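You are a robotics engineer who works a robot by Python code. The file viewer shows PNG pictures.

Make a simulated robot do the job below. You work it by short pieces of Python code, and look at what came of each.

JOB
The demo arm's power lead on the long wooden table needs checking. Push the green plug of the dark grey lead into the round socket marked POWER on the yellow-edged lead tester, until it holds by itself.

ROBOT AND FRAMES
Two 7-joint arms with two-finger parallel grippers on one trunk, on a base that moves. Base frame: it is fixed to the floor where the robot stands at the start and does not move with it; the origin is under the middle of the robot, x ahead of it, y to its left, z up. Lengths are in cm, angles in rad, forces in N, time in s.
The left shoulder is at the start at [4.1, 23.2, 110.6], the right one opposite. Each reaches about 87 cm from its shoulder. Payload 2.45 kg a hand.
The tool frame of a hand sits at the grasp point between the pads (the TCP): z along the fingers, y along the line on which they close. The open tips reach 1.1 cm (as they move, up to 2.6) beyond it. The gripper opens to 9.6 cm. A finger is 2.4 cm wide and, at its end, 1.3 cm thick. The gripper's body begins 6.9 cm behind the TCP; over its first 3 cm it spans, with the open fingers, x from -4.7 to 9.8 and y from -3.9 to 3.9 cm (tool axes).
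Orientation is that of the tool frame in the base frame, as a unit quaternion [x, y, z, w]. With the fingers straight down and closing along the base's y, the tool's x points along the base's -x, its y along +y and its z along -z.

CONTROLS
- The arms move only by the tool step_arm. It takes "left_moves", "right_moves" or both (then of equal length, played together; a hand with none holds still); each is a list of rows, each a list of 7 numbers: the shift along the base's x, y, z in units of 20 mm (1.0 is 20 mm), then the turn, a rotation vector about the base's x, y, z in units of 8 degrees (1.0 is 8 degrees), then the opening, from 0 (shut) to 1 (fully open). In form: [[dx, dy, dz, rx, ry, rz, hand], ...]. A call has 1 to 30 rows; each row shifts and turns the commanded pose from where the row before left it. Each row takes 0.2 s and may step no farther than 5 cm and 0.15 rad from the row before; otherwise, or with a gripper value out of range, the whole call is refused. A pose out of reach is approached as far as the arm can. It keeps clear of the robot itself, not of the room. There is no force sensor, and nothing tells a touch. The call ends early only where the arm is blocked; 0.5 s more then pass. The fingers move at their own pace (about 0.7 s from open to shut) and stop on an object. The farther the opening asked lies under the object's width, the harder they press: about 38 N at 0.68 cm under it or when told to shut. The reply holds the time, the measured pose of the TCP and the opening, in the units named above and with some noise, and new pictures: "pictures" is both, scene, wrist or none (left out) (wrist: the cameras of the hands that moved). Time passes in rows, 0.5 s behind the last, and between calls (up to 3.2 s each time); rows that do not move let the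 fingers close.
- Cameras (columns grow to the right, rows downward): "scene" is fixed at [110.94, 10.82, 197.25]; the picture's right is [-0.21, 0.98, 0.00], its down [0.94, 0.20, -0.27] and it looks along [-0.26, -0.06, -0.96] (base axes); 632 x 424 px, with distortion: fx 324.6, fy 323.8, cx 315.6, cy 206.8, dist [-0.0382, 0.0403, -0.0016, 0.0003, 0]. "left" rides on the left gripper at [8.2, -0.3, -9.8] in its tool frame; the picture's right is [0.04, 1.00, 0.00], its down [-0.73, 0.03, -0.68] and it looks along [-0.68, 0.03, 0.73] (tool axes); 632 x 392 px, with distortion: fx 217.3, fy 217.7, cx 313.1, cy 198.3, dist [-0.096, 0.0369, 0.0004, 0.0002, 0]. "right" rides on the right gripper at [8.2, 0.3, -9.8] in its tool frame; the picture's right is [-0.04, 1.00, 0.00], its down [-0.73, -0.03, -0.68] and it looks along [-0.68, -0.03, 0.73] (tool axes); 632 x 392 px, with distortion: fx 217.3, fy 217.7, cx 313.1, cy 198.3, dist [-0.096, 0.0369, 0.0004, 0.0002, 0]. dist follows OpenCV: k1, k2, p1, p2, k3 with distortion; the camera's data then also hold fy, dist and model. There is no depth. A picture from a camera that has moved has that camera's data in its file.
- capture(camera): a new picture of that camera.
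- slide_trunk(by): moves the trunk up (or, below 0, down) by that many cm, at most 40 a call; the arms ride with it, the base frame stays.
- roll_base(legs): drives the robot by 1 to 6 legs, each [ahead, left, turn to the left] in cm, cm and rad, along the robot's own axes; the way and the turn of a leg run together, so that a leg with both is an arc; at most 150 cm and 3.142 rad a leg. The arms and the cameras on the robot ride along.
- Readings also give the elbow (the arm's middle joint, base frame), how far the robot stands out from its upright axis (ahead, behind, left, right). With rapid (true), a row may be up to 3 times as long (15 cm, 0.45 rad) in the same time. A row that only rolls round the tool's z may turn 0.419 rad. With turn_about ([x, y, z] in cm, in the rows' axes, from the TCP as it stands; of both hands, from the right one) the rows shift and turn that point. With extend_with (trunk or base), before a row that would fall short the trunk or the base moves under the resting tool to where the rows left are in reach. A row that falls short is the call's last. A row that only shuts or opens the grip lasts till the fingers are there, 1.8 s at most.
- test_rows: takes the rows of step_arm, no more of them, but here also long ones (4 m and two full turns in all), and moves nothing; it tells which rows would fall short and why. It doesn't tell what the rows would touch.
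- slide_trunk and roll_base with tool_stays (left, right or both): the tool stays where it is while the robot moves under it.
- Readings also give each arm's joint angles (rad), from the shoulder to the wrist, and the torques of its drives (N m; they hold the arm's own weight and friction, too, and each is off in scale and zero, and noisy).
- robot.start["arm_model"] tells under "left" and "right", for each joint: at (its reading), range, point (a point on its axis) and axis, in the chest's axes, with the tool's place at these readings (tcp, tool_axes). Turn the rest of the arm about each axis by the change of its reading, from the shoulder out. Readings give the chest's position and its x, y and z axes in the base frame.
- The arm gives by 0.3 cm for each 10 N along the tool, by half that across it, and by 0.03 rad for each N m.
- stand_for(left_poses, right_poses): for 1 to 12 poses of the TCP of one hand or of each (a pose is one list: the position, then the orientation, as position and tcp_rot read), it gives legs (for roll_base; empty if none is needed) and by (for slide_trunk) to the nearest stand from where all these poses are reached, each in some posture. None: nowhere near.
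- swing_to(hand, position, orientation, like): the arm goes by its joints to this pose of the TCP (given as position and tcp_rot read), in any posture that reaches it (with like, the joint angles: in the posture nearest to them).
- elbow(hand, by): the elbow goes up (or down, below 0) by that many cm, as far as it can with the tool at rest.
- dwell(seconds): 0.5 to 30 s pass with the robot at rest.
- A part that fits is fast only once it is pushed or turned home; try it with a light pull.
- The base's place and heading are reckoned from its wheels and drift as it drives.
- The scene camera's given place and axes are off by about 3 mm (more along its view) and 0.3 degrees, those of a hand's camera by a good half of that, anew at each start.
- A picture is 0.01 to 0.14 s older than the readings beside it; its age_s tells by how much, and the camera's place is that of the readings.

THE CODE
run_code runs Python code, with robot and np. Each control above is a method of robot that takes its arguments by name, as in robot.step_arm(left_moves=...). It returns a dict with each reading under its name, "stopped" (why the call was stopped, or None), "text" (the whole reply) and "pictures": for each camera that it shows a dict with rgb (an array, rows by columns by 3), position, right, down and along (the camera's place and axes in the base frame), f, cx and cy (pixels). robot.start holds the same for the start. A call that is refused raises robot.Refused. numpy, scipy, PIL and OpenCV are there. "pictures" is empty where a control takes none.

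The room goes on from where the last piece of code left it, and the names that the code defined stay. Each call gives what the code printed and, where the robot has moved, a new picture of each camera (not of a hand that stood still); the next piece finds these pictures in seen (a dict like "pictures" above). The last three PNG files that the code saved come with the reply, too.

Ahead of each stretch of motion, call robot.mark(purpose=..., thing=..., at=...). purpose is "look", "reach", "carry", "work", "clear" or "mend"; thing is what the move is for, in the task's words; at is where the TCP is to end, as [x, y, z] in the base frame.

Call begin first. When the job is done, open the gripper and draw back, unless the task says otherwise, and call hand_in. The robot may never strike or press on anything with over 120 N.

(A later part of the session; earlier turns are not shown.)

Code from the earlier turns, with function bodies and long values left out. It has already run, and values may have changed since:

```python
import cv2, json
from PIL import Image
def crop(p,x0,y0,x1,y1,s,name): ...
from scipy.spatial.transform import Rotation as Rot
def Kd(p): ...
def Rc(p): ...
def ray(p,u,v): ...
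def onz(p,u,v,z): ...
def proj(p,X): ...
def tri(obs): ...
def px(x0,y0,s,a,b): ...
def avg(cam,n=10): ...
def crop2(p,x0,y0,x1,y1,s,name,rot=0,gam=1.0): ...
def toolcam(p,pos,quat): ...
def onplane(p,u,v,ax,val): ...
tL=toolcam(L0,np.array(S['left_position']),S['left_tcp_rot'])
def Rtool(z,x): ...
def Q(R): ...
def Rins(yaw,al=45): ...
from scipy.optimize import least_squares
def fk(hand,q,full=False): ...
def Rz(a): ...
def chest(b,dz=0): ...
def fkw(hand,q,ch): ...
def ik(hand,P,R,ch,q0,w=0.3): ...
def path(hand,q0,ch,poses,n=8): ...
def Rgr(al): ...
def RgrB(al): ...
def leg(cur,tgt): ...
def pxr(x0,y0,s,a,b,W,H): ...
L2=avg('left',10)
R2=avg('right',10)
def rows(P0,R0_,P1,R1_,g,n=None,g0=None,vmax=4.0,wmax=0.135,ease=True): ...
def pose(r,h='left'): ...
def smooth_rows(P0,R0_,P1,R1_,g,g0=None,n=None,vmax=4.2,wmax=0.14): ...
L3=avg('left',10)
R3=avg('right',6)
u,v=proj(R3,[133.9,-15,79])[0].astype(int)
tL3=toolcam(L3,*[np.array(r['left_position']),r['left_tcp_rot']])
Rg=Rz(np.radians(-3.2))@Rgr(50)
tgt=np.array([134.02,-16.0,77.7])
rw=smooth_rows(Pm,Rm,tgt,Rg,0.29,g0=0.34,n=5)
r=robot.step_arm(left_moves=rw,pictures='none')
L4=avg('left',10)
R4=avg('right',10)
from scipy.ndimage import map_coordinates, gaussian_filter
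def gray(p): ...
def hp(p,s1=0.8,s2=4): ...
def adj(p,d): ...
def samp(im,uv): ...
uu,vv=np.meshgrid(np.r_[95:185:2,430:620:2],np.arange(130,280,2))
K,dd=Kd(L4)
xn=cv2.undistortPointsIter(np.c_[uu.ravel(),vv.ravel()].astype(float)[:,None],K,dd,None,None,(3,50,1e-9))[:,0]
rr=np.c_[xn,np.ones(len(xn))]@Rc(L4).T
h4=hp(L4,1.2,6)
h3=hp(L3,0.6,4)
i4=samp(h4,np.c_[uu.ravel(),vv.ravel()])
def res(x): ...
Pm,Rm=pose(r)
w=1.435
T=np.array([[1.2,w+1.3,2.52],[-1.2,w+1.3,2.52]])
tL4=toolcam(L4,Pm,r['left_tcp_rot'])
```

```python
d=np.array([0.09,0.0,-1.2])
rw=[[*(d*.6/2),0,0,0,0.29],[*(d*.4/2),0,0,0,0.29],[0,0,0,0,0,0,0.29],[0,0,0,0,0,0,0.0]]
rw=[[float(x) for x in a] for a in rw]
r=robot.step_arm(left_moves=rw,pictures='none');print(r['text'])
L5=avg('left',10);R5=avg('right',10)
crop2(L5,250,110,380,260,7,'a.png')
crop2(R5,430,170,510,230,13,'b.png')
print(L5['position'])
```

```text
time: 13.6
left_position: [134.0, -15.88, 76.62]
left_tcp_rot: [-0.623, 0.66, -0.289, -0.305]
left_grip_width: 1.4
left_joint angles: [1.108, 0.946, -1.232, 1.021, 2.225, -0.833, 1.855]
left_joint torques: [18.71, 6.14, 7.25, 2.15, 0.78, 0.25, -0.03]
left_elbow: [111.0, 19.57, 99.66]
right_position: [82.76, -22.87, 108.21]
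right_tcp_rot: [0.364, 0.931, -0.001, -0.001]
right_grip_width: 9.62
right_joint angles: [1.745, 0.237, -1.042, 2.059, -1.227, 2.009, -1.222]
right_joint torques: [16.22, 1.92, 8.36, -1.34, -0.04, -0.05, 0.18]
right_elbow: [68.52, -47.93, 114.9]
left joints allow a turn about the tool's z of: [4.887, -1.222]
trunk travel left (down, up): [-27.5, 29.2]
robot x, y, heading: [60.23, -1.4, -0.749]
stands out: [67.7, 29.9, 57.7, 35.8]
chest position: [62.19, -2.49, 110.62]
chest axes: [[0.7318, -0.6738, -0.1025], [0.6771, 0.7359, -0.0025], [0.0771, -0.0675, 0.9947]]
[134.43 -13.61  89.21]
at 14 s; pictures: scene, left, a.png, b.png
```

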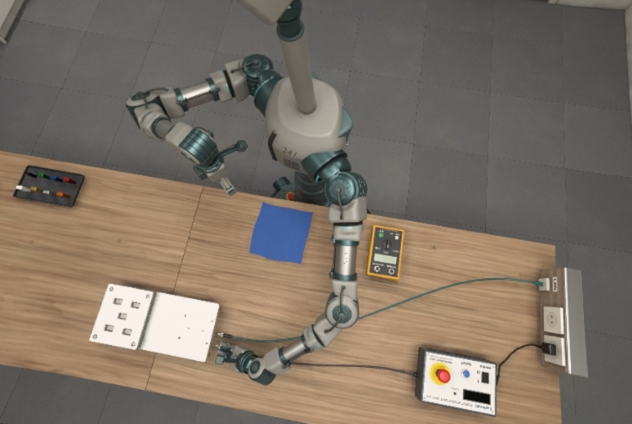

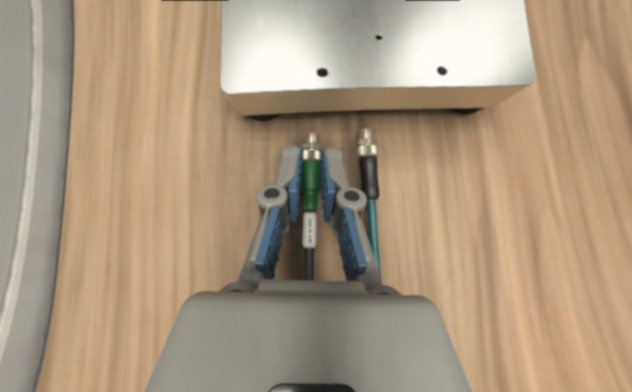

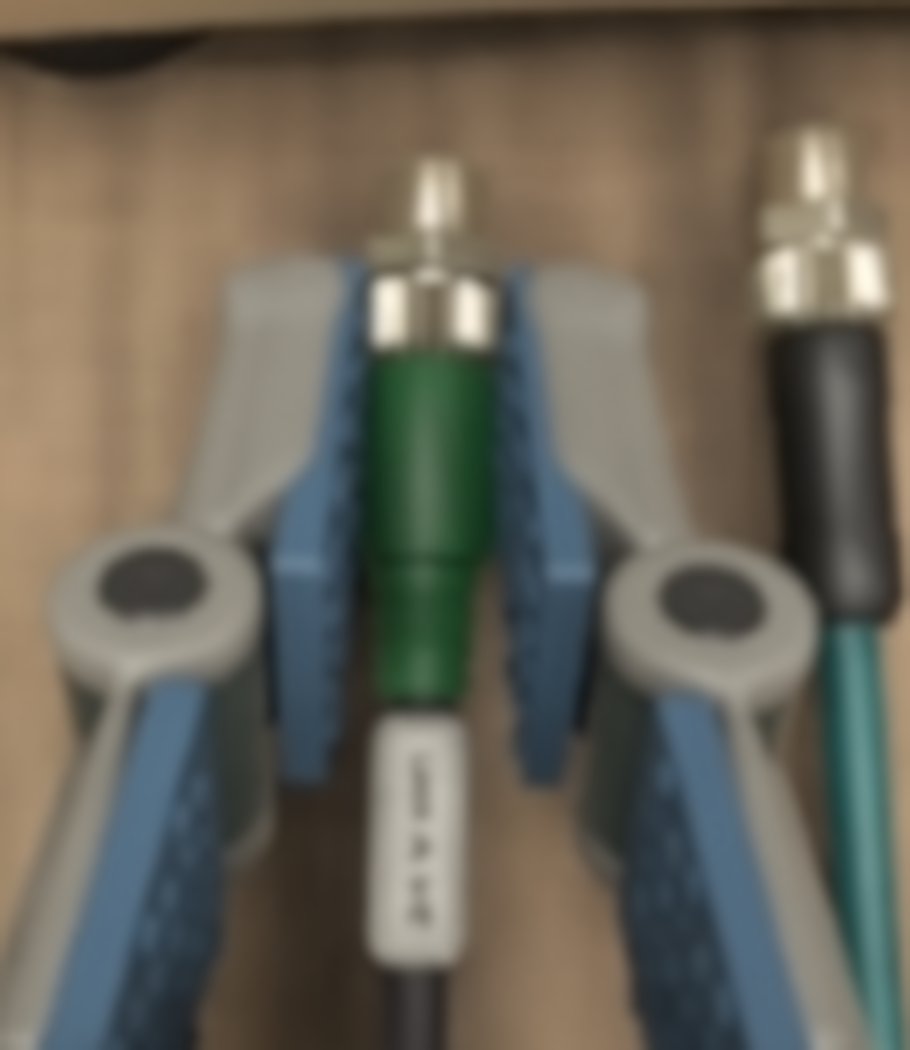

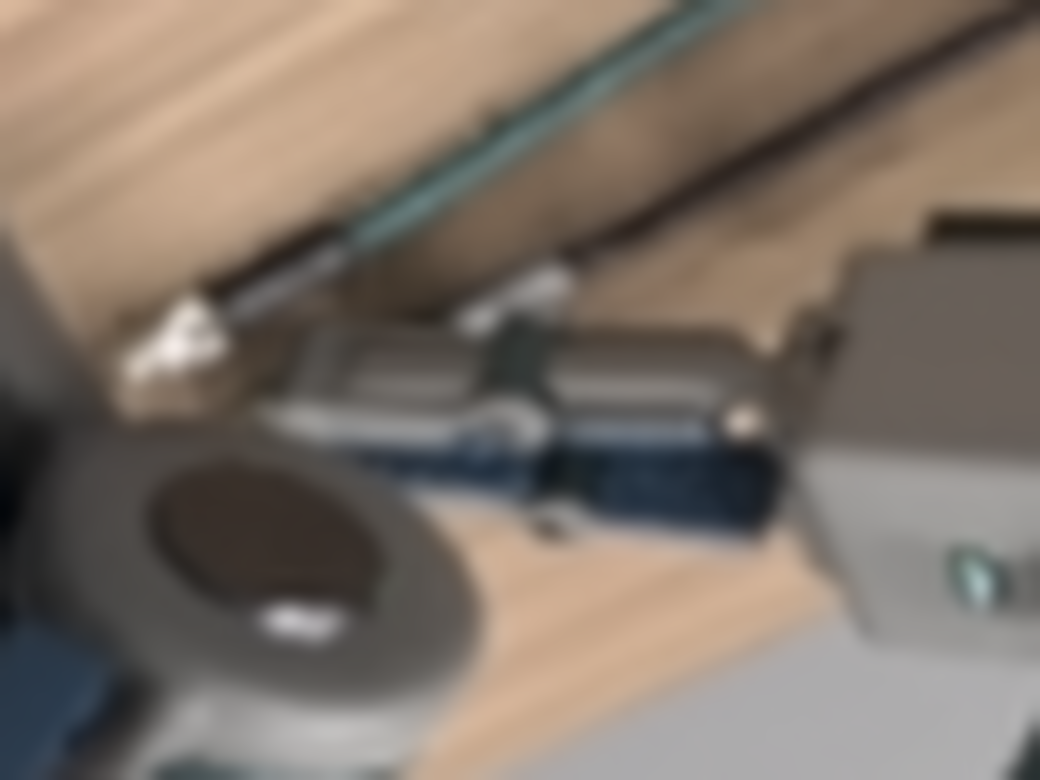

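```python
def Rpit(az,tilt):
    # fingers down, leaning toward azimuth az by tilt; camera on the far (under) side
    return Rins(az,90-tilt)
b1=np.array(r['robot x, y, heading']);b2=np.array([46,7,-0.35])
W1=np.array([121,0,92.]);RW1=Rpit(15,0.01)
o=path('left',r['left_joint angles'],chest(b1),[([133.5,-13,83],Rg),(W1,RW1)],n=12)
for a in o: print(a)
q=o[-1][0];P2,R2_,_=fkw('left',q,chest(b2));print(P2)
sock=np.array([95.5,35.6,78.4])
for psi in [-30,-45]:
    h=np.array([np.cos(np.radians(psi)),np.sin(np.radians(psi)),0])
    o2=path('left',q,chest(b2),[(sock-2*h+[0,0,7],Rins(psi,50)),(sock-2*h+[0,0,3.3],Rins(psi,50))],n=12)
    for a in o2: print(psi,a)
    az=psi+90;h2=np.array([np.cos(np.radians(az)),np.sin(np.radians(az)),0])
    el=np.radians(28);cam=sock+25*(-h2*np.cos(el)+np.array([0,0,np.sin(el)]))
    Rr=Rpit(az,28);Pr=cam-Rr@np.array([8.2,.3,-9.8])
    o3=path('right',r['right_joint angles'],chest(b2),[(Pr,Rr)],n=12);print('right',Pr,cam,o3[0])
```

```text
(array([ 1.166,  1.097, -1.231,  1.184,  2.214, -0.88 ,  1.956]), np.float64(0.00026570358592783734), array([110.885,  23.272, 102.72 ]))
(array([ 1.519,  1.33 , -1.335,  1.872,  1.563, -1.666,  1.549]), np.float64(0.0005355305857653273), array([109.249,  29.418, 109.659]))
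[101.453  31.899  92.   ]
-30 (array([ 1.29 ,  1.961, -1.649,  2.367,  0.999, -0.517,  0.521]), np.float64(0.0020394588160599337), array([ 59.885,  61.78 , 114.196]))
-30 (array([ 1.325,  1.905, -1.796,  2.321,  0.807, -0.462,  0.645]), np.float64(0.0005200915947689115), array([ 61.399,  61.762, 112.837]))
right [90.643 26.588 85.334] [84.463 16.484 90.137] (array([ 1.433, -0.371, -1.569,  1.306, -1.95 ,  1.124, -2.834]), np.float64(0.14020260185645433), array([ 75.135, -12.003, 103.387]))
-45 (array([ 1.364,  1.96 , -1.681,  2.242,  1.583, -0.505, -0.25 ]), np.float64(0.0068326571768534015), array([ 59.67 ,  61.869, 113.374]))
-45 (array([ 1.332,  1.905, -1.772,  2.199,  1.5  , -0.397, -0.222]), np.float64(0.00022211156226365557), array([ 61.402,  61.761, 112.844]))
right [88.477 28.152 85.334] [79.892 19.992 90.137] (array([ 1.379, -0.371, -1.571,  1.443, -2.169,  1.208, -2.432]), np.float64(1.5000041712708507), array([ 74.727, -11.854, 101.778]))
at 14 s; pictures: none, as the robot has not moved
```

```python
b2=np.array([47,14,-0.27]);W1=np.array([120,-1,91.]);RW1=Rpit(20,5)
o=path('left',r['left_joint angles'],chest(b1),[([133.5,-13,83],Rg),(W1,RW1)],n=12)
q=o[-1][0];print(fkw('left',q,chest(b2))[0])
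psi=-32;h=np.array([np.cos(np.radians(psi)),np.sin(np.radians(psi)),0])
print(path('left',q,chest(b2),[(sock-2*h+[0,0,7],Rins(psi,50)),(sock-2*h+[0,0,3.3],Rins(psi,50))],n=12))
az=56;h2=np.array([np.cos(np.radians(az)),np.sin(np.radians(az)),0]);cam=sock+25*(-h2*np.cos(el)+np.array([0,0,np.sin(el)]))
Rr=Rpit(52,28);Pr=cam-Rr@np.array([8.2,.3,-9.8]);print(Pr,path('right',r['right_joint angles'],chest(b2),[(Pr,Rr)],n=12))
Pm,Rm=pose(r)
def curve_rows(Ps,Rs,g):
    out=[]
    for k in range(1,len(Ps)):
        out.append([float(x) for x in [*((Ps[k]-Ps[k-1])/2),*(Rot.from_matrix(Rs[k]@Rs[k-1].T).as_rotvec()/np.radians(8)),g]])
    return out
n=16;t=np.linspace(0,1,n+1);s_=t*t*(3-2*t)*.7+.3*t
C=[Pm,Pm+[0,2,11],np.array([128,-5,91.]),W1]
Ps=[(1-s)**3*C[0]+3*s*(1-s)**2*C[1]+3*s*s*(1-s)*C[2]+s**3*C[3] for s in s_]
rv=Rot.from_matrix(RW1@Rm.T).as_rotvec();sr=np.clip((s_-.08)/.92,0,1)
Rs=[Rot.from_rotvec(rv*s).as_matrix()@Rm for s in sr]
rw=curve_rows(Ps,Rs,0.0);print(np.abs(np.array(rw)).max(0),max(np.linalg.norm(a[3:6]) for a in rw))
print(robot.test_rows(left_moves=rw)['text'])
robot.mark(purpose='carry',thing='green plug of the dark grey lead',at=[93.8,36.7,85.5])
r=robot.step_arm(left_moves=rw,pictures='none');print(r['text'])
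L6=avg('left',10)
crop2(L6,250,110,380,260,7,'a.png')
```

```text
[99.859 41.902 91.   ]
[(array([ 1.291,  1.679, -1.588,  2.441,  0.791, -0.722,  0.795]), np.float64(0.00129339200069157), array([ 65.522,  68.82 , 110.819])), (array([ 1.24 ,  1.631, -1.666,  2.393,  0.616, -0.662,  0.902]), np.float64(0.0003249962233625859), array([ 66.856,  68.443, 109.958]))]
[90.683 26.446 85.334] [(array([ 1.417, -0.089, -1.543,  1.639, -2.078,  1.22 , -2.565]), np.float64(0.001181359365824721), array([ 77.846, -12.246, 102.243]))]
[0.756 0.756 0.845 0.529 0.392 0.7   0.   ] 0.9612299592600662
every row is in reach
time: 17.2
left_position: [119.9, -1.01, 91.02]
left_tcp_rot: [-0.173, 0.984, 0.003, 0.038]
left_grip_width: 1.4
left_joint angles: [1.602, 1.309, -1.457, 1.965, 1.492, -1.628, 1.745]
left_joint torques: [13.43, 0.48, 8.55, -0.1, 0.03, -0.16, -0.08]
left_elbow: [109.76, 29.43, 110.07]
right_position: [82.76, -22.87, 108.21]
right_tcp_rot: [0.364, 0.931, -0.001, -0.001]
right_grip_width: 9.62
right_joint angles: [1.744, 0.237, -1.044, 2.059, -1.229, 2.009, -1.223]
right_joint torques: [15.86, 1.62, 7.54, -1.04, -0.1, -0.02, 0.15]
right_elbow: [68.52, -47.93, 114.9]
left joints allow a turn about the tool's z of: [4.712, -1.222]
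trunk travel left (down, up): [-27.5, 29.2]
robot x, y, heading: [60.23, -1.4, -0.749]
stands out: [48.7, 29.9, 62.8, 35.8]
chest position: [62.3, -2.39, 110.77]
chest axes: [[0.7319, -0.6738, -0.1017], [0.6771, 0.7358, -0.0024], [0.0764, -0.0671, 0.9948]]
at 17 s; pictures: scene, left, a.png
```

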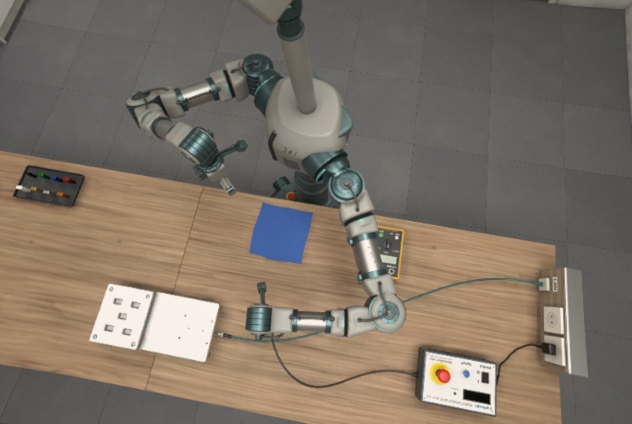

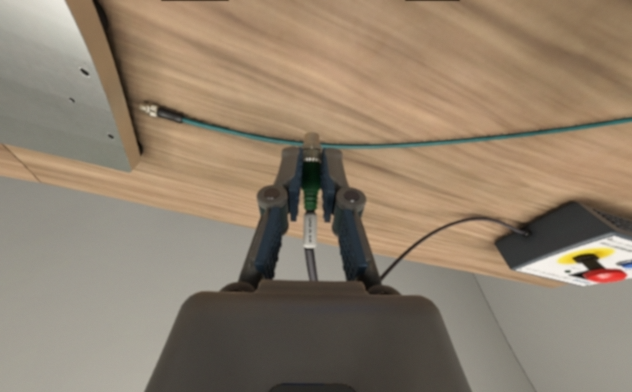

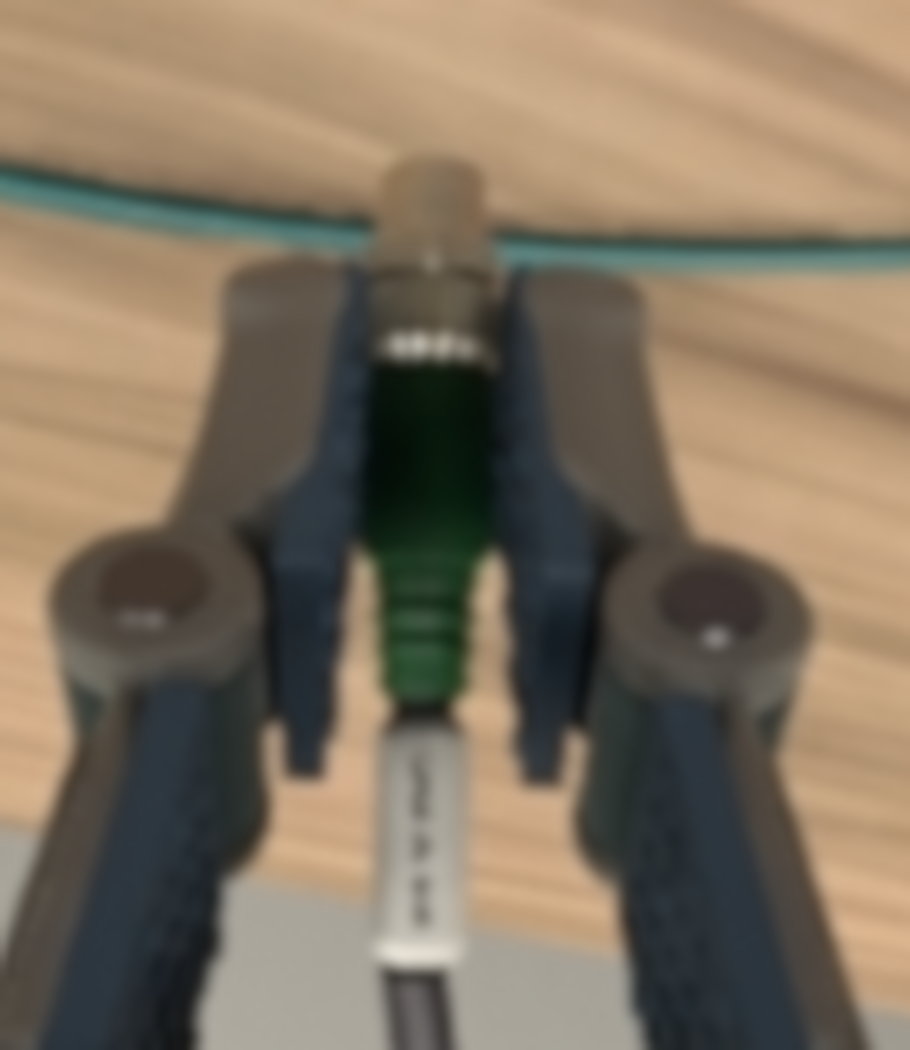

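```python
lg=leg(np.array(r['robot x, y, heading']),[47,12,-0.30]);print(lg)
r=robot.roll_base(legs=[lg]);print(r['text'])
L7=avg('left',10);R7=avg('right',10);sc7=avg('scene',6)
crop2(L7,250,110,380,260,7,'a.png')
crop2(sc7,260,200,520,424,4.5,'b.png')
```

```text
[-18.315469055902167, 5.0153979016680035, 0.449]
time: 19.5
left_position: [100.96, 38.41, 90.97]
left_tcp_rot: [-0.39, 0.92, 0.015, 0.039]
left_grip_width: 1.4
left_joint angles: [1.602, 1.306, -1.457, 1.965, 1.489, -1.632, 1.745]
left_joint torques: [13.56, 1.58, 8.52, 0.27, -0.06, -0.07, 0.02]
left_elbow: [78.28, 61.02, 110.01]
right_position: [76.92, 2.41, 108.17]
right_tcp_rot: [0.145, 0.989, -0.001, -0.002]
right_grip_width: 9.62
right_joint angles: [1.744, 0.237, -1.044, 2.058, -1.229, 2.009, -1.223]
right_joint torques: [16.47, 1.6, 7.92, -1.32, 0.06, 0.06, 0.2]
right_elbow: [75.07, -26.24, 114.92]
trunk travel left (down, up): [-27.6, 29.1]
robot x, y, heading: [47.33, 12.65, -0.296]
stands out: [48.8, 31.1, 62.8, 35.7]
chest position: [49.66, 11.82, 110.78]
chest axes: [[0.9529, -0.2855, -0.102], [0.2868, 0.958, -0.0024], [0.0984, -0.0269, 0.9948]]
at 20 s; pictures: scene, right, left, a.png, b.png
```

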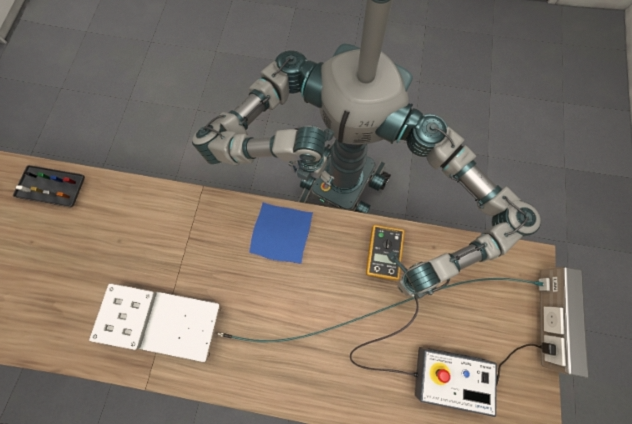

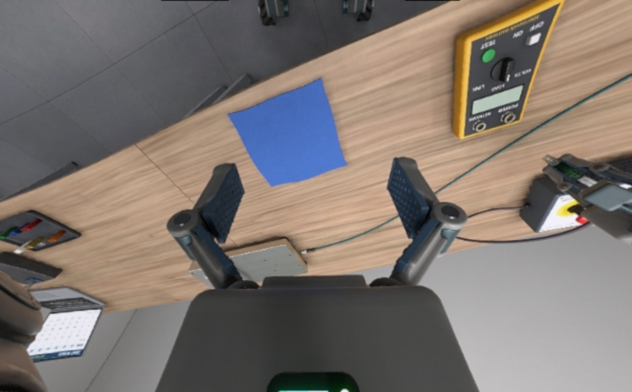

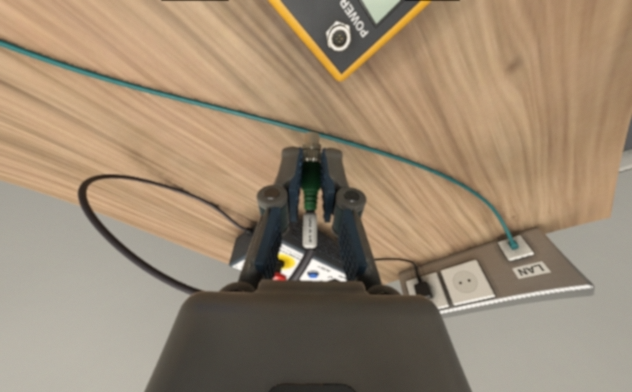

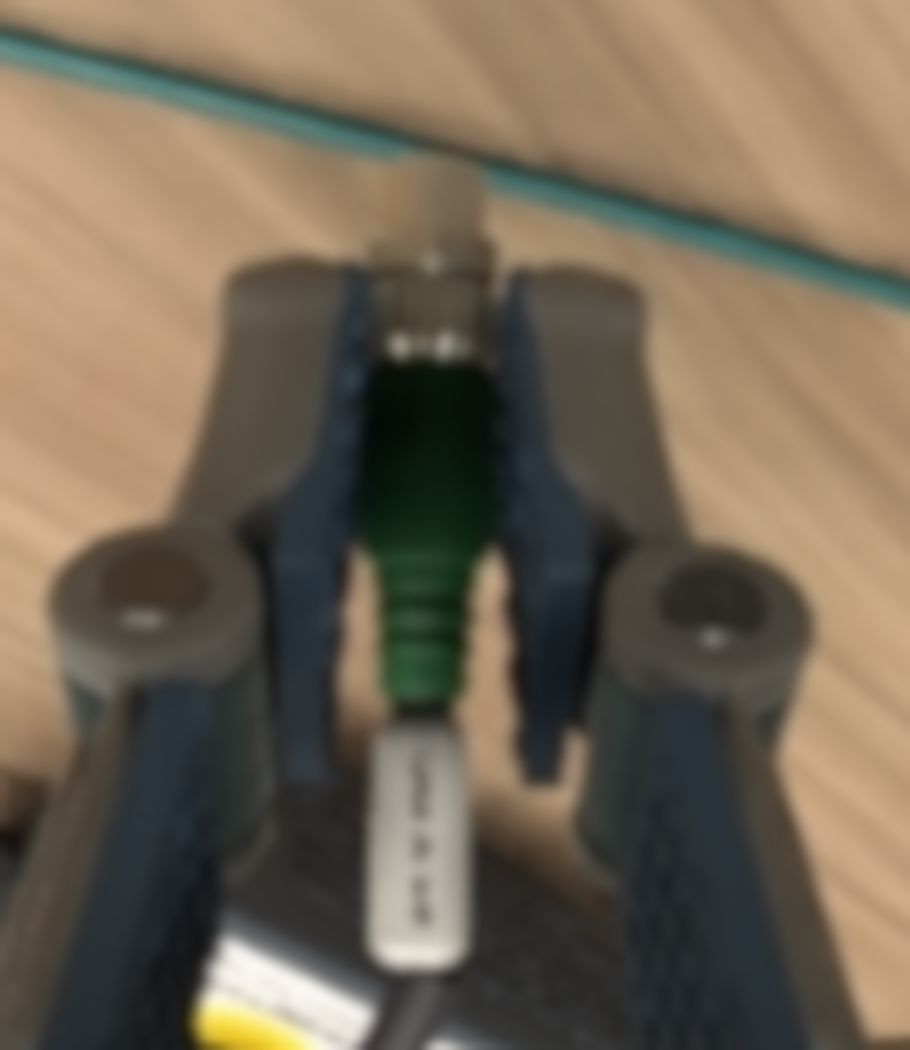

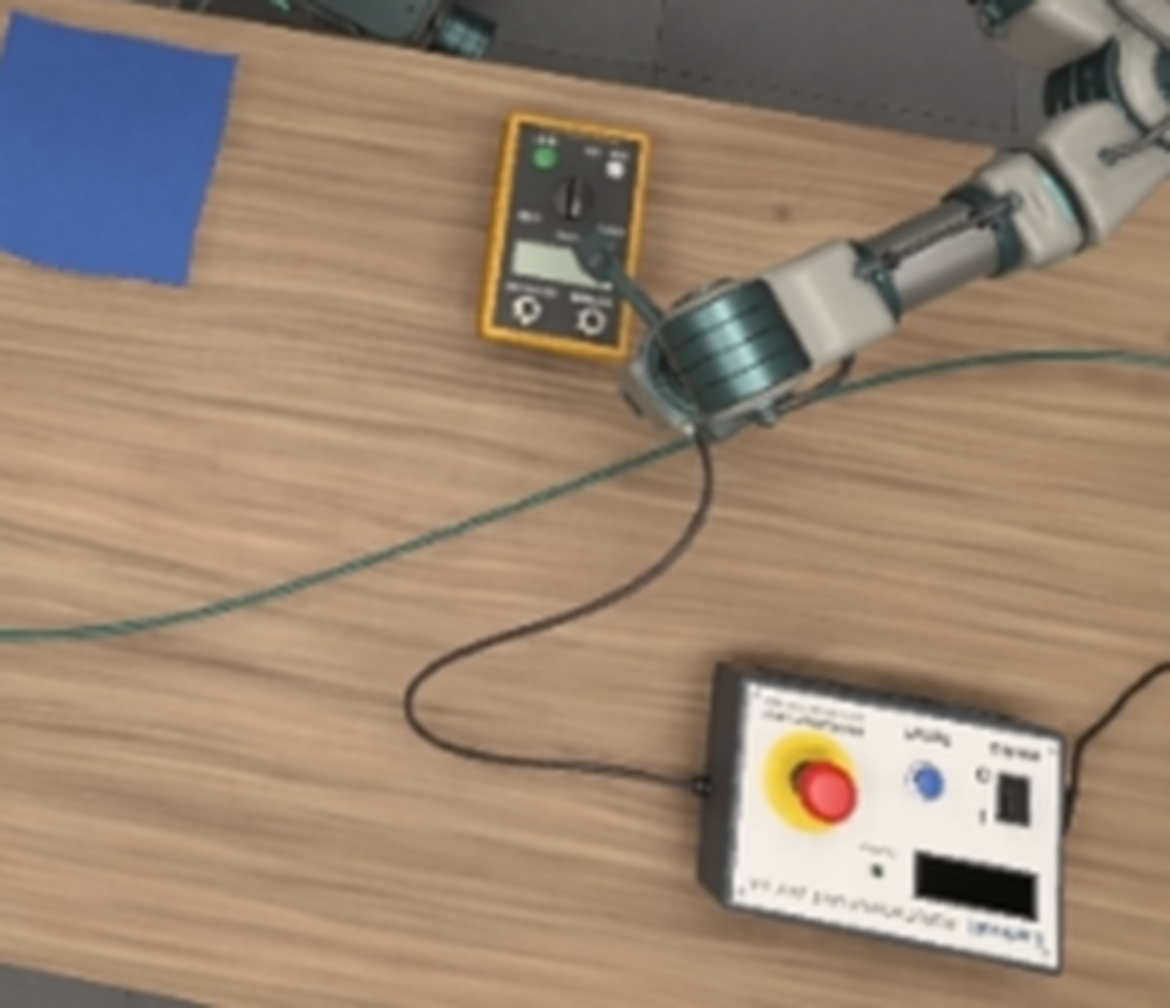

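```python
crop2(L7,312,10,366,64,18,'a.png',0,0.8)
crop2(R7,455,80,535,145,13,'b.png',0,0.8)
crop2(R7,530,140,632,230,10,'c.png',0,0.7)
```

```text
at 20 s; pictures: a.png, b.png, c.png
```

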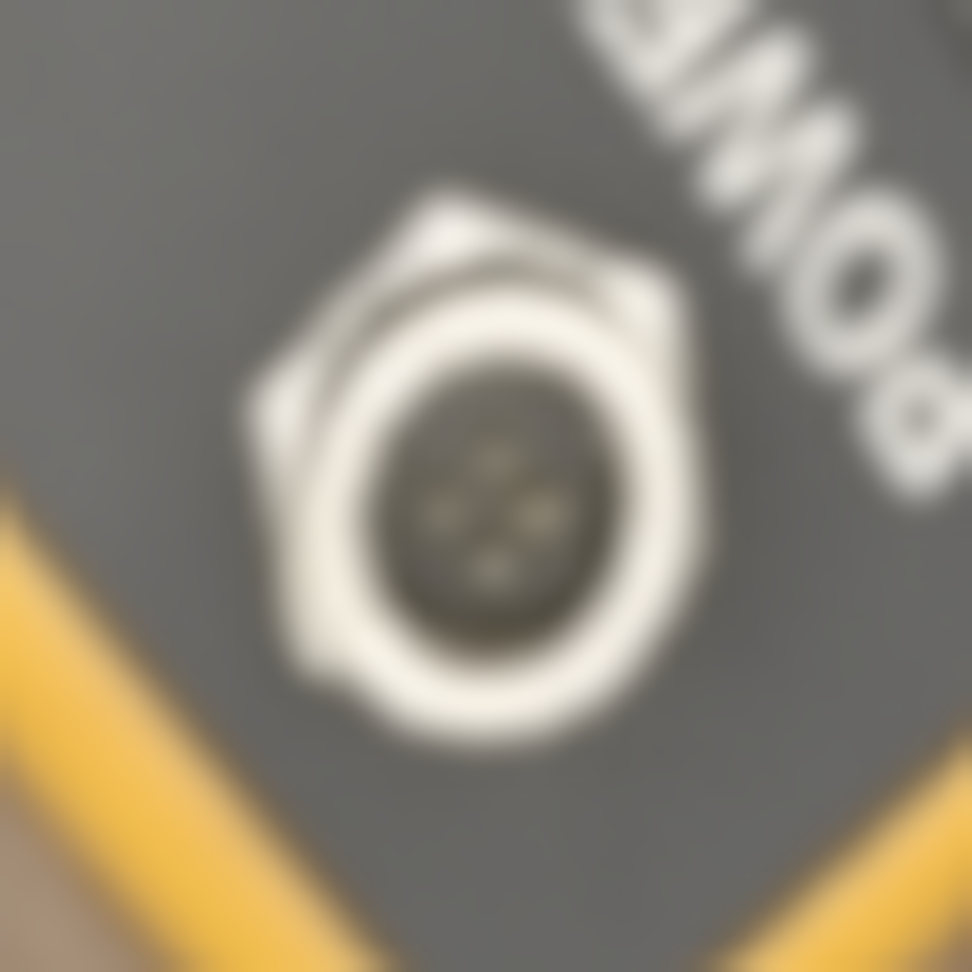

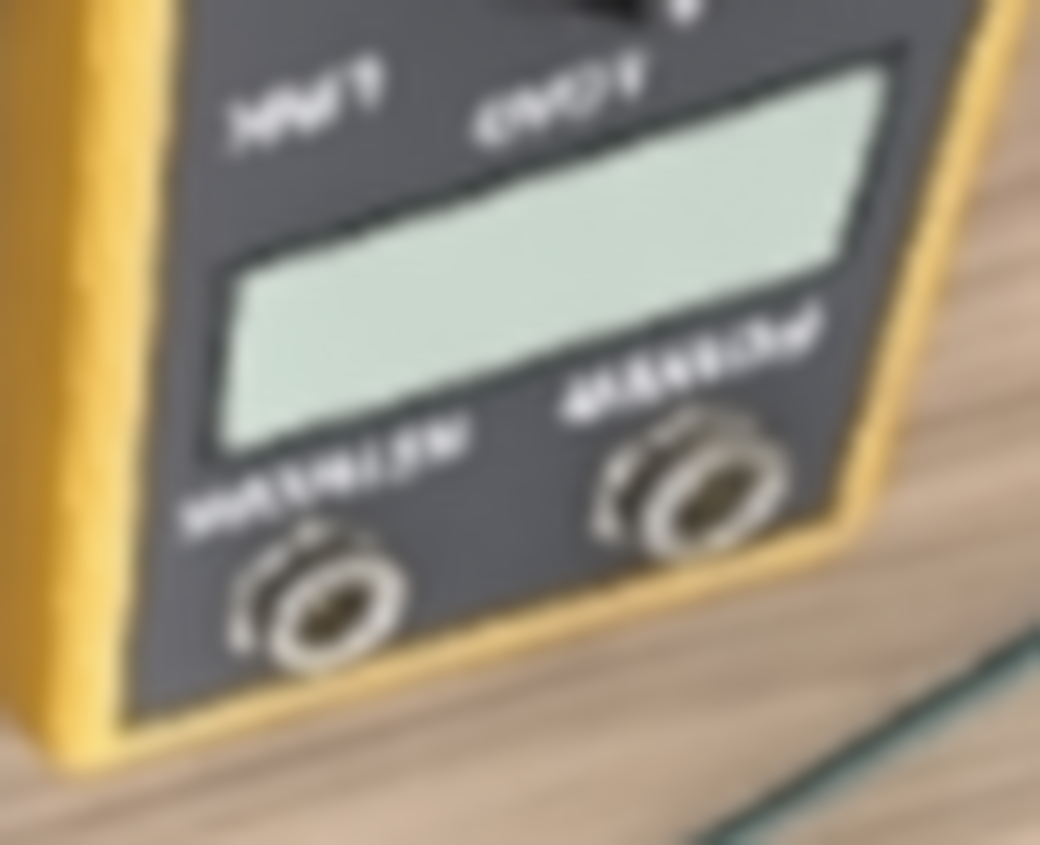

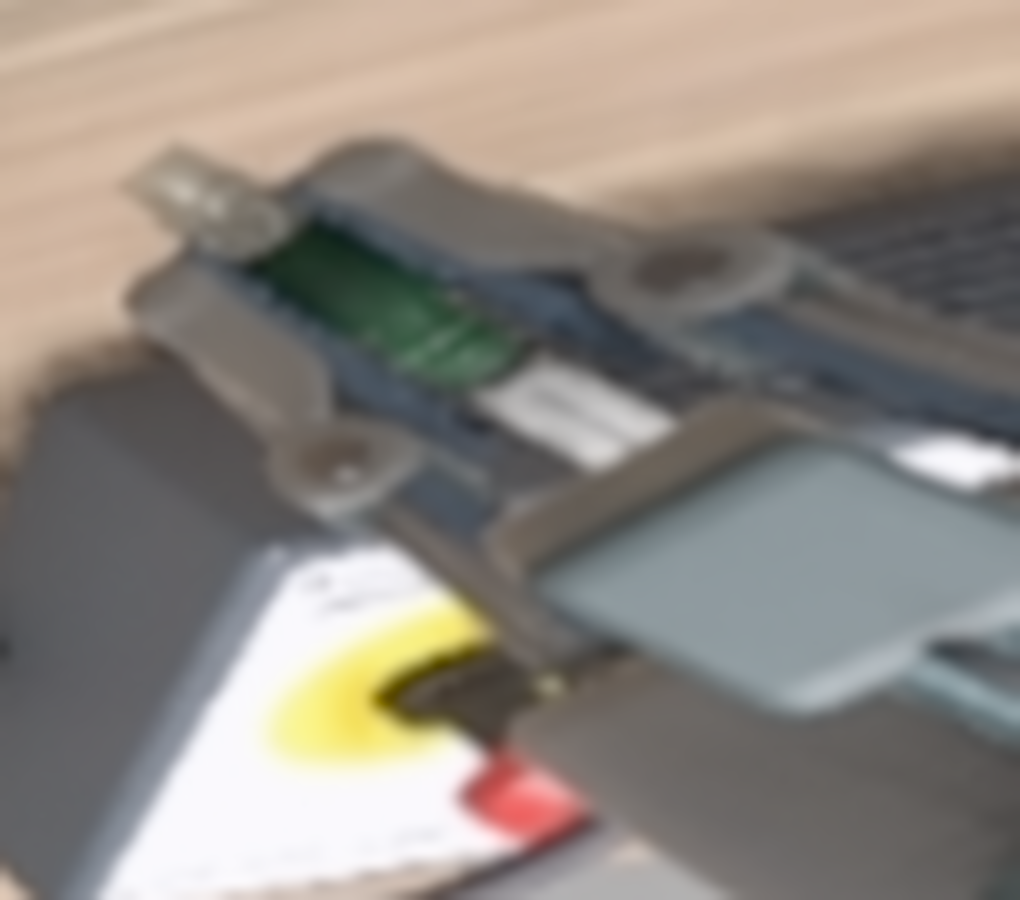

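```python
sock,e=tri([(L7,*px(312,10,18,495,513)),(R7,*px(455,80,13,715,497))]);print(sock,e)
print('inner d',np.linalg.norm(onz(L7,*px(312,10,18,362,518),sock[2])-onz(L7,*px(312,10,18,630,505),sock[2])),'outer',np.linalg.norm(onz(L7,*px(312,10,18,290,525),sock[2])-onz(L7,*px(312,10,18,702,500),sock[2])))
# plug in the tool frame, from the grasp picture (axis 2.05 cm under the TCP)
camL=dict(L5);camL['position']=np.array([8.2,-0.3,-9.8])
for k in ['right','down','along']: camL[k]=np.mean([t[k] for t in (tL,tL3,tL4)],0)
a_=np.radians(50);ax_t=np.array([np.cos(a_),0,np.sin(a_)]);b_t=np.array([np.sin(a_),0,-np.cos(a_)])
def onb(u,v,b):
    o,d=ray(camL,u,v);return o+d*(b-o@b_t)/(d@b_t)
for nm,(a,b),off in [('tip',(434,157),.5),('ring',(432,240),.6),('g0',(431,352),.6),('g1',(425,557),.6),('g2',(420,705),.4)]:
    X=onb(*px(250,110,7,a,b),-2.05+off);print(nm,X,X@ax_t)
```

```text
[95.837 35.801 78.539] [0.09140951831179787, 0.09140951831180888]
inner d 1.2332409005036764 outer 1.8957900515060142
tip [ 1.472 -0.145  4.166] 4.137882242769825
ring [ 0.972 -0.143  3.414] 3.239443911561655
g0 [ 0.251 -0.122  2.554] 2.1177896053716045
g1 [-1.023 -0.124  1.037] 0.13682017373101737
g2 [-2.056 -0.13   0.117] -1.2322921068860788
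at 20 s; pictures: none, as the robot has not moved
```

```python
tipT=4.14*ax_t-2.05*b_t
psi=-32;RI=Rins(psi,50);print(RI@ax_t)
PH=sock+[0,0,2.5]-RI@tipT;print(PH)
az=56;h2=np.array([np.cos(np.radians(az)),np.sin(np.radians(az)),0]);el=np.radians(27)
cam=sock+25.5*(-h2*np.cos(el)+np.array([0,0,np.sin(el)]))
Rr=Rpit(52,27);Pr=cam-Rr@np.array([8.2,.3,-9.8]);print(Pr)
Pm,Rm=pose(r);Pq,Rq=pose(r,'right')
n=16;t=np.linspace(0,1,n+1);s_=t*t*(3-2*t)*.7+.3*t
C=[Pm,Pm+[-3,-.5,0],PH+[0,0,4],PH]
Ps=[(1-s)**3*C[0]+3*s*(1-s)**2*C[1]+3*s*s*(1-s)*C[2]+s**3*C[3] for s in s_]
rv=Rot.from_matrix(RI@Rm.T).as_rotvec();Rs=[Rot.from_rotvec(rv*s).as_matrix()@Rm for s in s_]
lw=curve_rows(Ps,Rs,0.0)
rv=Rot.from_matrix(Rr@Rq.T).as_rotvec();Rs2=[Rot.from_rotvec(rv*s).as_matrix()@Rq for s in s_];Ps2=[Pq+(Pr-Pq)*s for s in s_]
rw=curve_rows(Ps2,Rs2,1.0)
print(max(np.linalg.norm(a[3:6]) for a in lw),max(np.linalg.norm(a[3:6]) for a in rw),max(np.linalg.norm(a[:3]) for a in rw))
ptsL=np.array([[0,0,2.6],[9.8,0,-9.8],[0,0,-10],[0,0,-20]]);ptsR=np.array([[0,6,1],[0,-6,1],[9.8,0,-9.8],[0,0,-10],[0,0,-20]])
print([round(min(np.linalg.norm(a-b) for a in Ps[k]+ptsL@Rs[k].T for b in Ps2[k]+ptsR@Rs2[k].T),1) for k in range(n+1)])
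print(robot.test_rows(left_moves=lw,right_moves=rw)['text'])
```

```text
[ 0. -0. -1.]
[94.099 36.888 85.179]
[90.606 26.044 85.106]
0.885611168338542 0.7698311641194532 1.5019323265722702
[np.float64(28.1), np.float64(27.2), np.float64(25.8), np.float64(24.1), np.float64(22.3), np.float64(20.5), np.float64(18.9), np.float64(17.5), np.float64(16.5), np.float64(15.9), np.float64(15.5), np.float64(15.2), np.float64(15.1), np.float64(13.8), np.float64(12.5), np.float64(11.7), np.float64(11.1)]
every row is in reach
at 20 s; pictures: scene
```

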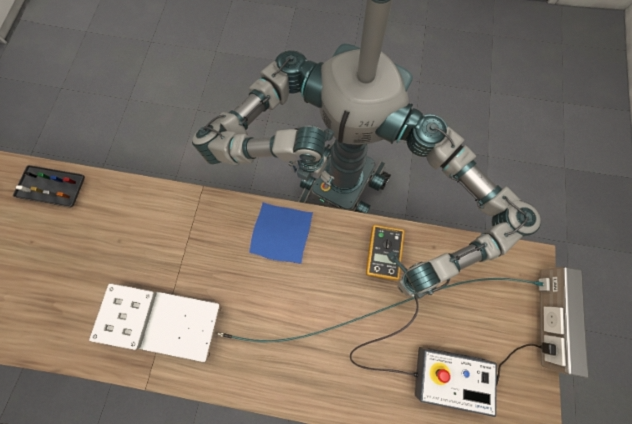

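```python
robot.mark(purpose='carry',thing='green plug to the POWER socket',at=[float(x) for x in PH])
r=robot.step_arm(left_moves=lw,right_moves=rw,pictures='none');print(r['text'])
L8=avg('left',12);R8=avg('right',12);r8=r
crop2(L8,250,70,380,260,5.5,'a.png',2,0.8)
u,v=proj(R8,sock+[0,0,4])[0].astype(int);print(u,v)
crop2(R8,u-50,v-55,u+50,v+75,8,'b.png',2,0.8)
```

```text
time: 23.3
left_position: [94.08, 36.72, 85.11]
left_tcp_rot: [0.26, 0.903, -0.095, 0.328]
left_grip_width: 1.4
left_joint angles: [1.276, 1.777, -1.583, 2.454, 0.829, -0.667, 0.737]
left_joint torques: [6.04, 4.99, 7.25, 2.1, -0.17, 0.58, 0.0]
left_elbow: [63.98, 67.25, 111.6]
right_position: [90.5, 26.06, 85.18]
right_tcp_rot: [-0.427, 0.873, 0.103, 0.212]
right_grip_width: 9.62
right_joint angles: [1.566, -0.152, -1.663, 1.618, -1.969, 1.108, -2.489]
right_joint torques: [16.69, 0.39, 9.88, 1.57, -0.4, -0.46, 0.13]
right_elbow: [78.51, -12.85, 106.44]
left joints allow a turn about the tool's z of: [3.84, -2.443]
right joints allow a turn about the tool's z of: [4.538, -0.524]
trunk travel left (down, up): [-27.6, 29.1]
robot x, y, heading: [47.32, 12.62, -0.296]
stands out: [43.9, 31.2, 64.7, 29.2]
chest position: [49.5, 11.92, 110.41]
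chest axes: [[0.9525, -0.2857, -0.1052], [0.2869, 0.958, -0.0037], [0.1018, -0.0266, 0.9944]]
331 203
at 23 s; pictures: scene, right, left, a.png, b.png
```

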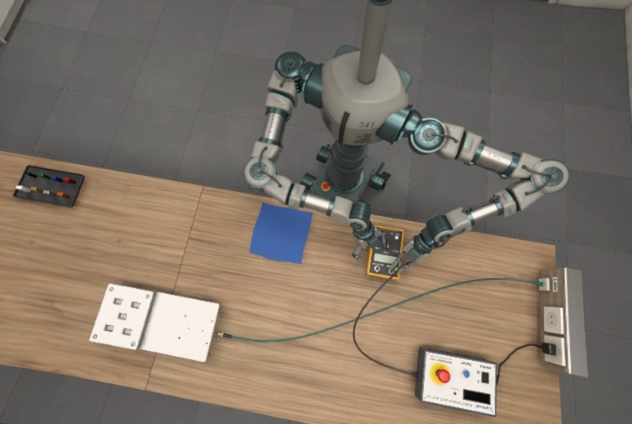

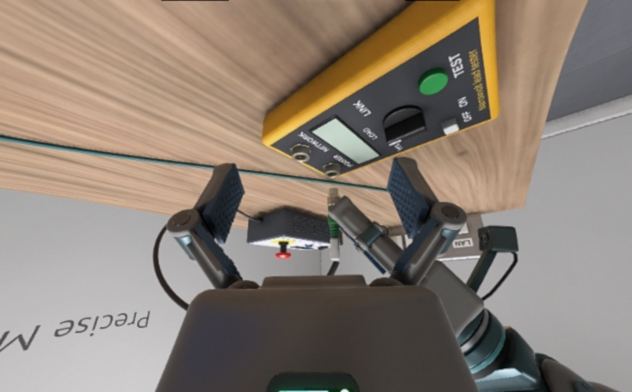

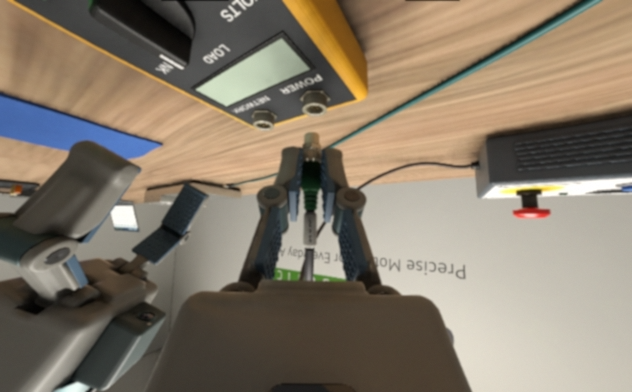

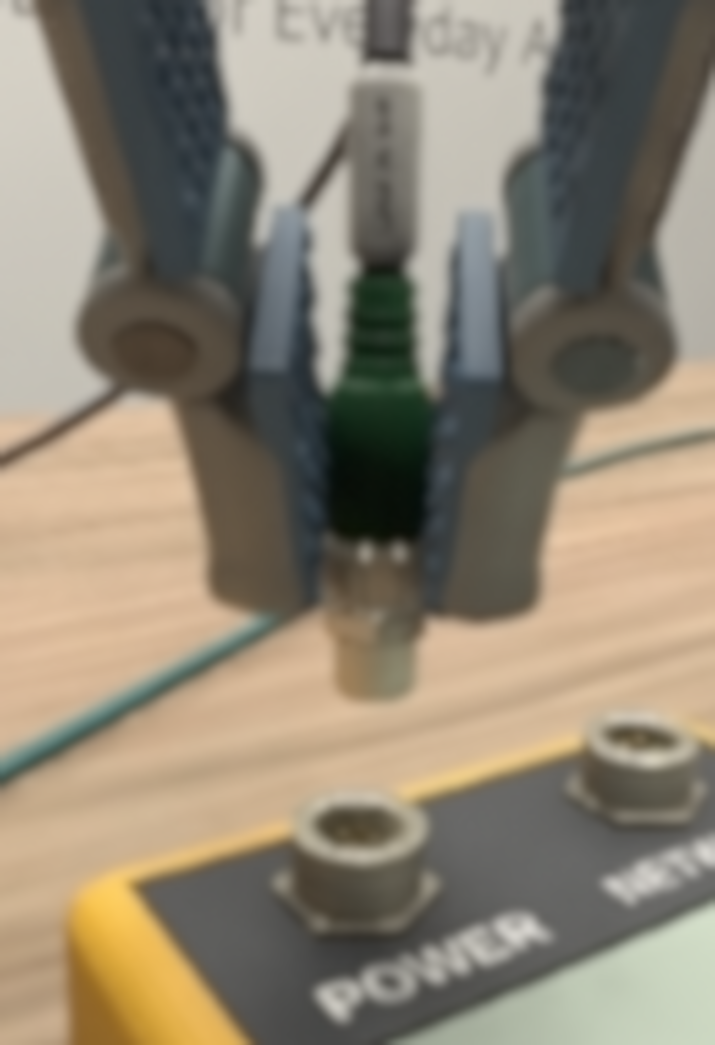

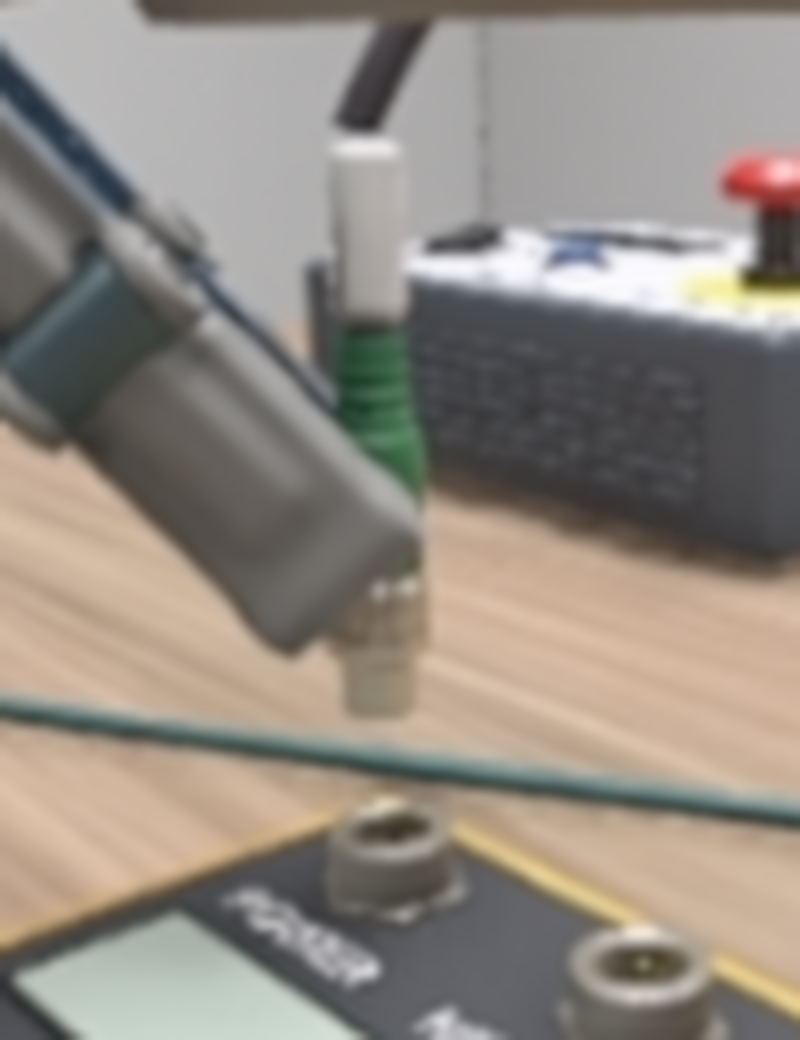

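```python
def rect(p,c,z0,z1,w=1.8,res=0.01):
    h=np.array(c)-p['position'];h[2]=0;h/=np.linalg.norm(h);e=np.array([h[1],-h[0],0]) # e: to the right as seen upright
    xs=np.arange(-w,w+1e-9,res);zs=np.arange(z1,z0-1e-9,-res)
    X=np.array(c)[None,None]+xs[None,:,None]*e+zs[:,None,None]*np.array([0,0,1.])
    uv=proj(p,X.reshape(-1,3))
    im=np.stack([map_coordinates(p['rgbf'][...,k],[uv[:,1],uv[:,0]],order=3,mode='nearest') for k in range(3)],-1).reshape(len(zs),len(xs),3)
    return im,xs,zs,e
def show_rect(ps,cs,z0,z1,name,res=0.01,w=1.8,gam=0.8,marks=None):
    ims=[]
    for p,c in zip(ps,cs):
        im,xs,zs,e=rect(p,c,z0,z1,w,res);im=((np.clip(im,0,255)/255)**gam*255).astype(np.uint8).copy()
        im[::6,len(xs)//2]=[255,0,0]
        for z in range(int(np.ceil(z0)),int(z1)+1):
            k=int(round((z1-z)/res));cv2.line(im,(0,k),(20,k),(255,0,0),1);cv2.putText(im,str(z),(22,k+5),0,.5,(255,0,0))
        ims.append(im);print('e',e)
    Image.fromarray(np.hstack(ims)).save(name)
sL=pxr(250,70,5.5,360,826,715,1045);sR=pxr(u-50,v-55,8,389,828,800,1040)
s8,e=tri([(L8,*sL),(R8,*sR)]);print(s8,e)
cL=onz(L8,*sL,s8[2]);cR=onz(R8,*sR,s8[2]);print(cL,cR)
show_rect([L8,R8],[cL,cR],-1.8,11,'a.png',res=0.0125,w=2.5)
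show_rect([L8,R8],[cL,cR],-1.6,4.6,'b.png',res=0.006,w=1.8)
```

```text
[95.522 35.62  79.05 ] [0.013939546272098098, 0.013939546272137176]
[95.497 35.629 79.05 ] [95.542 35.64  79.05 ]
e [-0.516 -0.857  0.   ]
e [ 0.83  -0.558  0.   ]
e [-0.516 -0.857  0.   ]
e [ 0.83  -0.558  0.   ]
at 23 s; pictures: a.png, b.png
```

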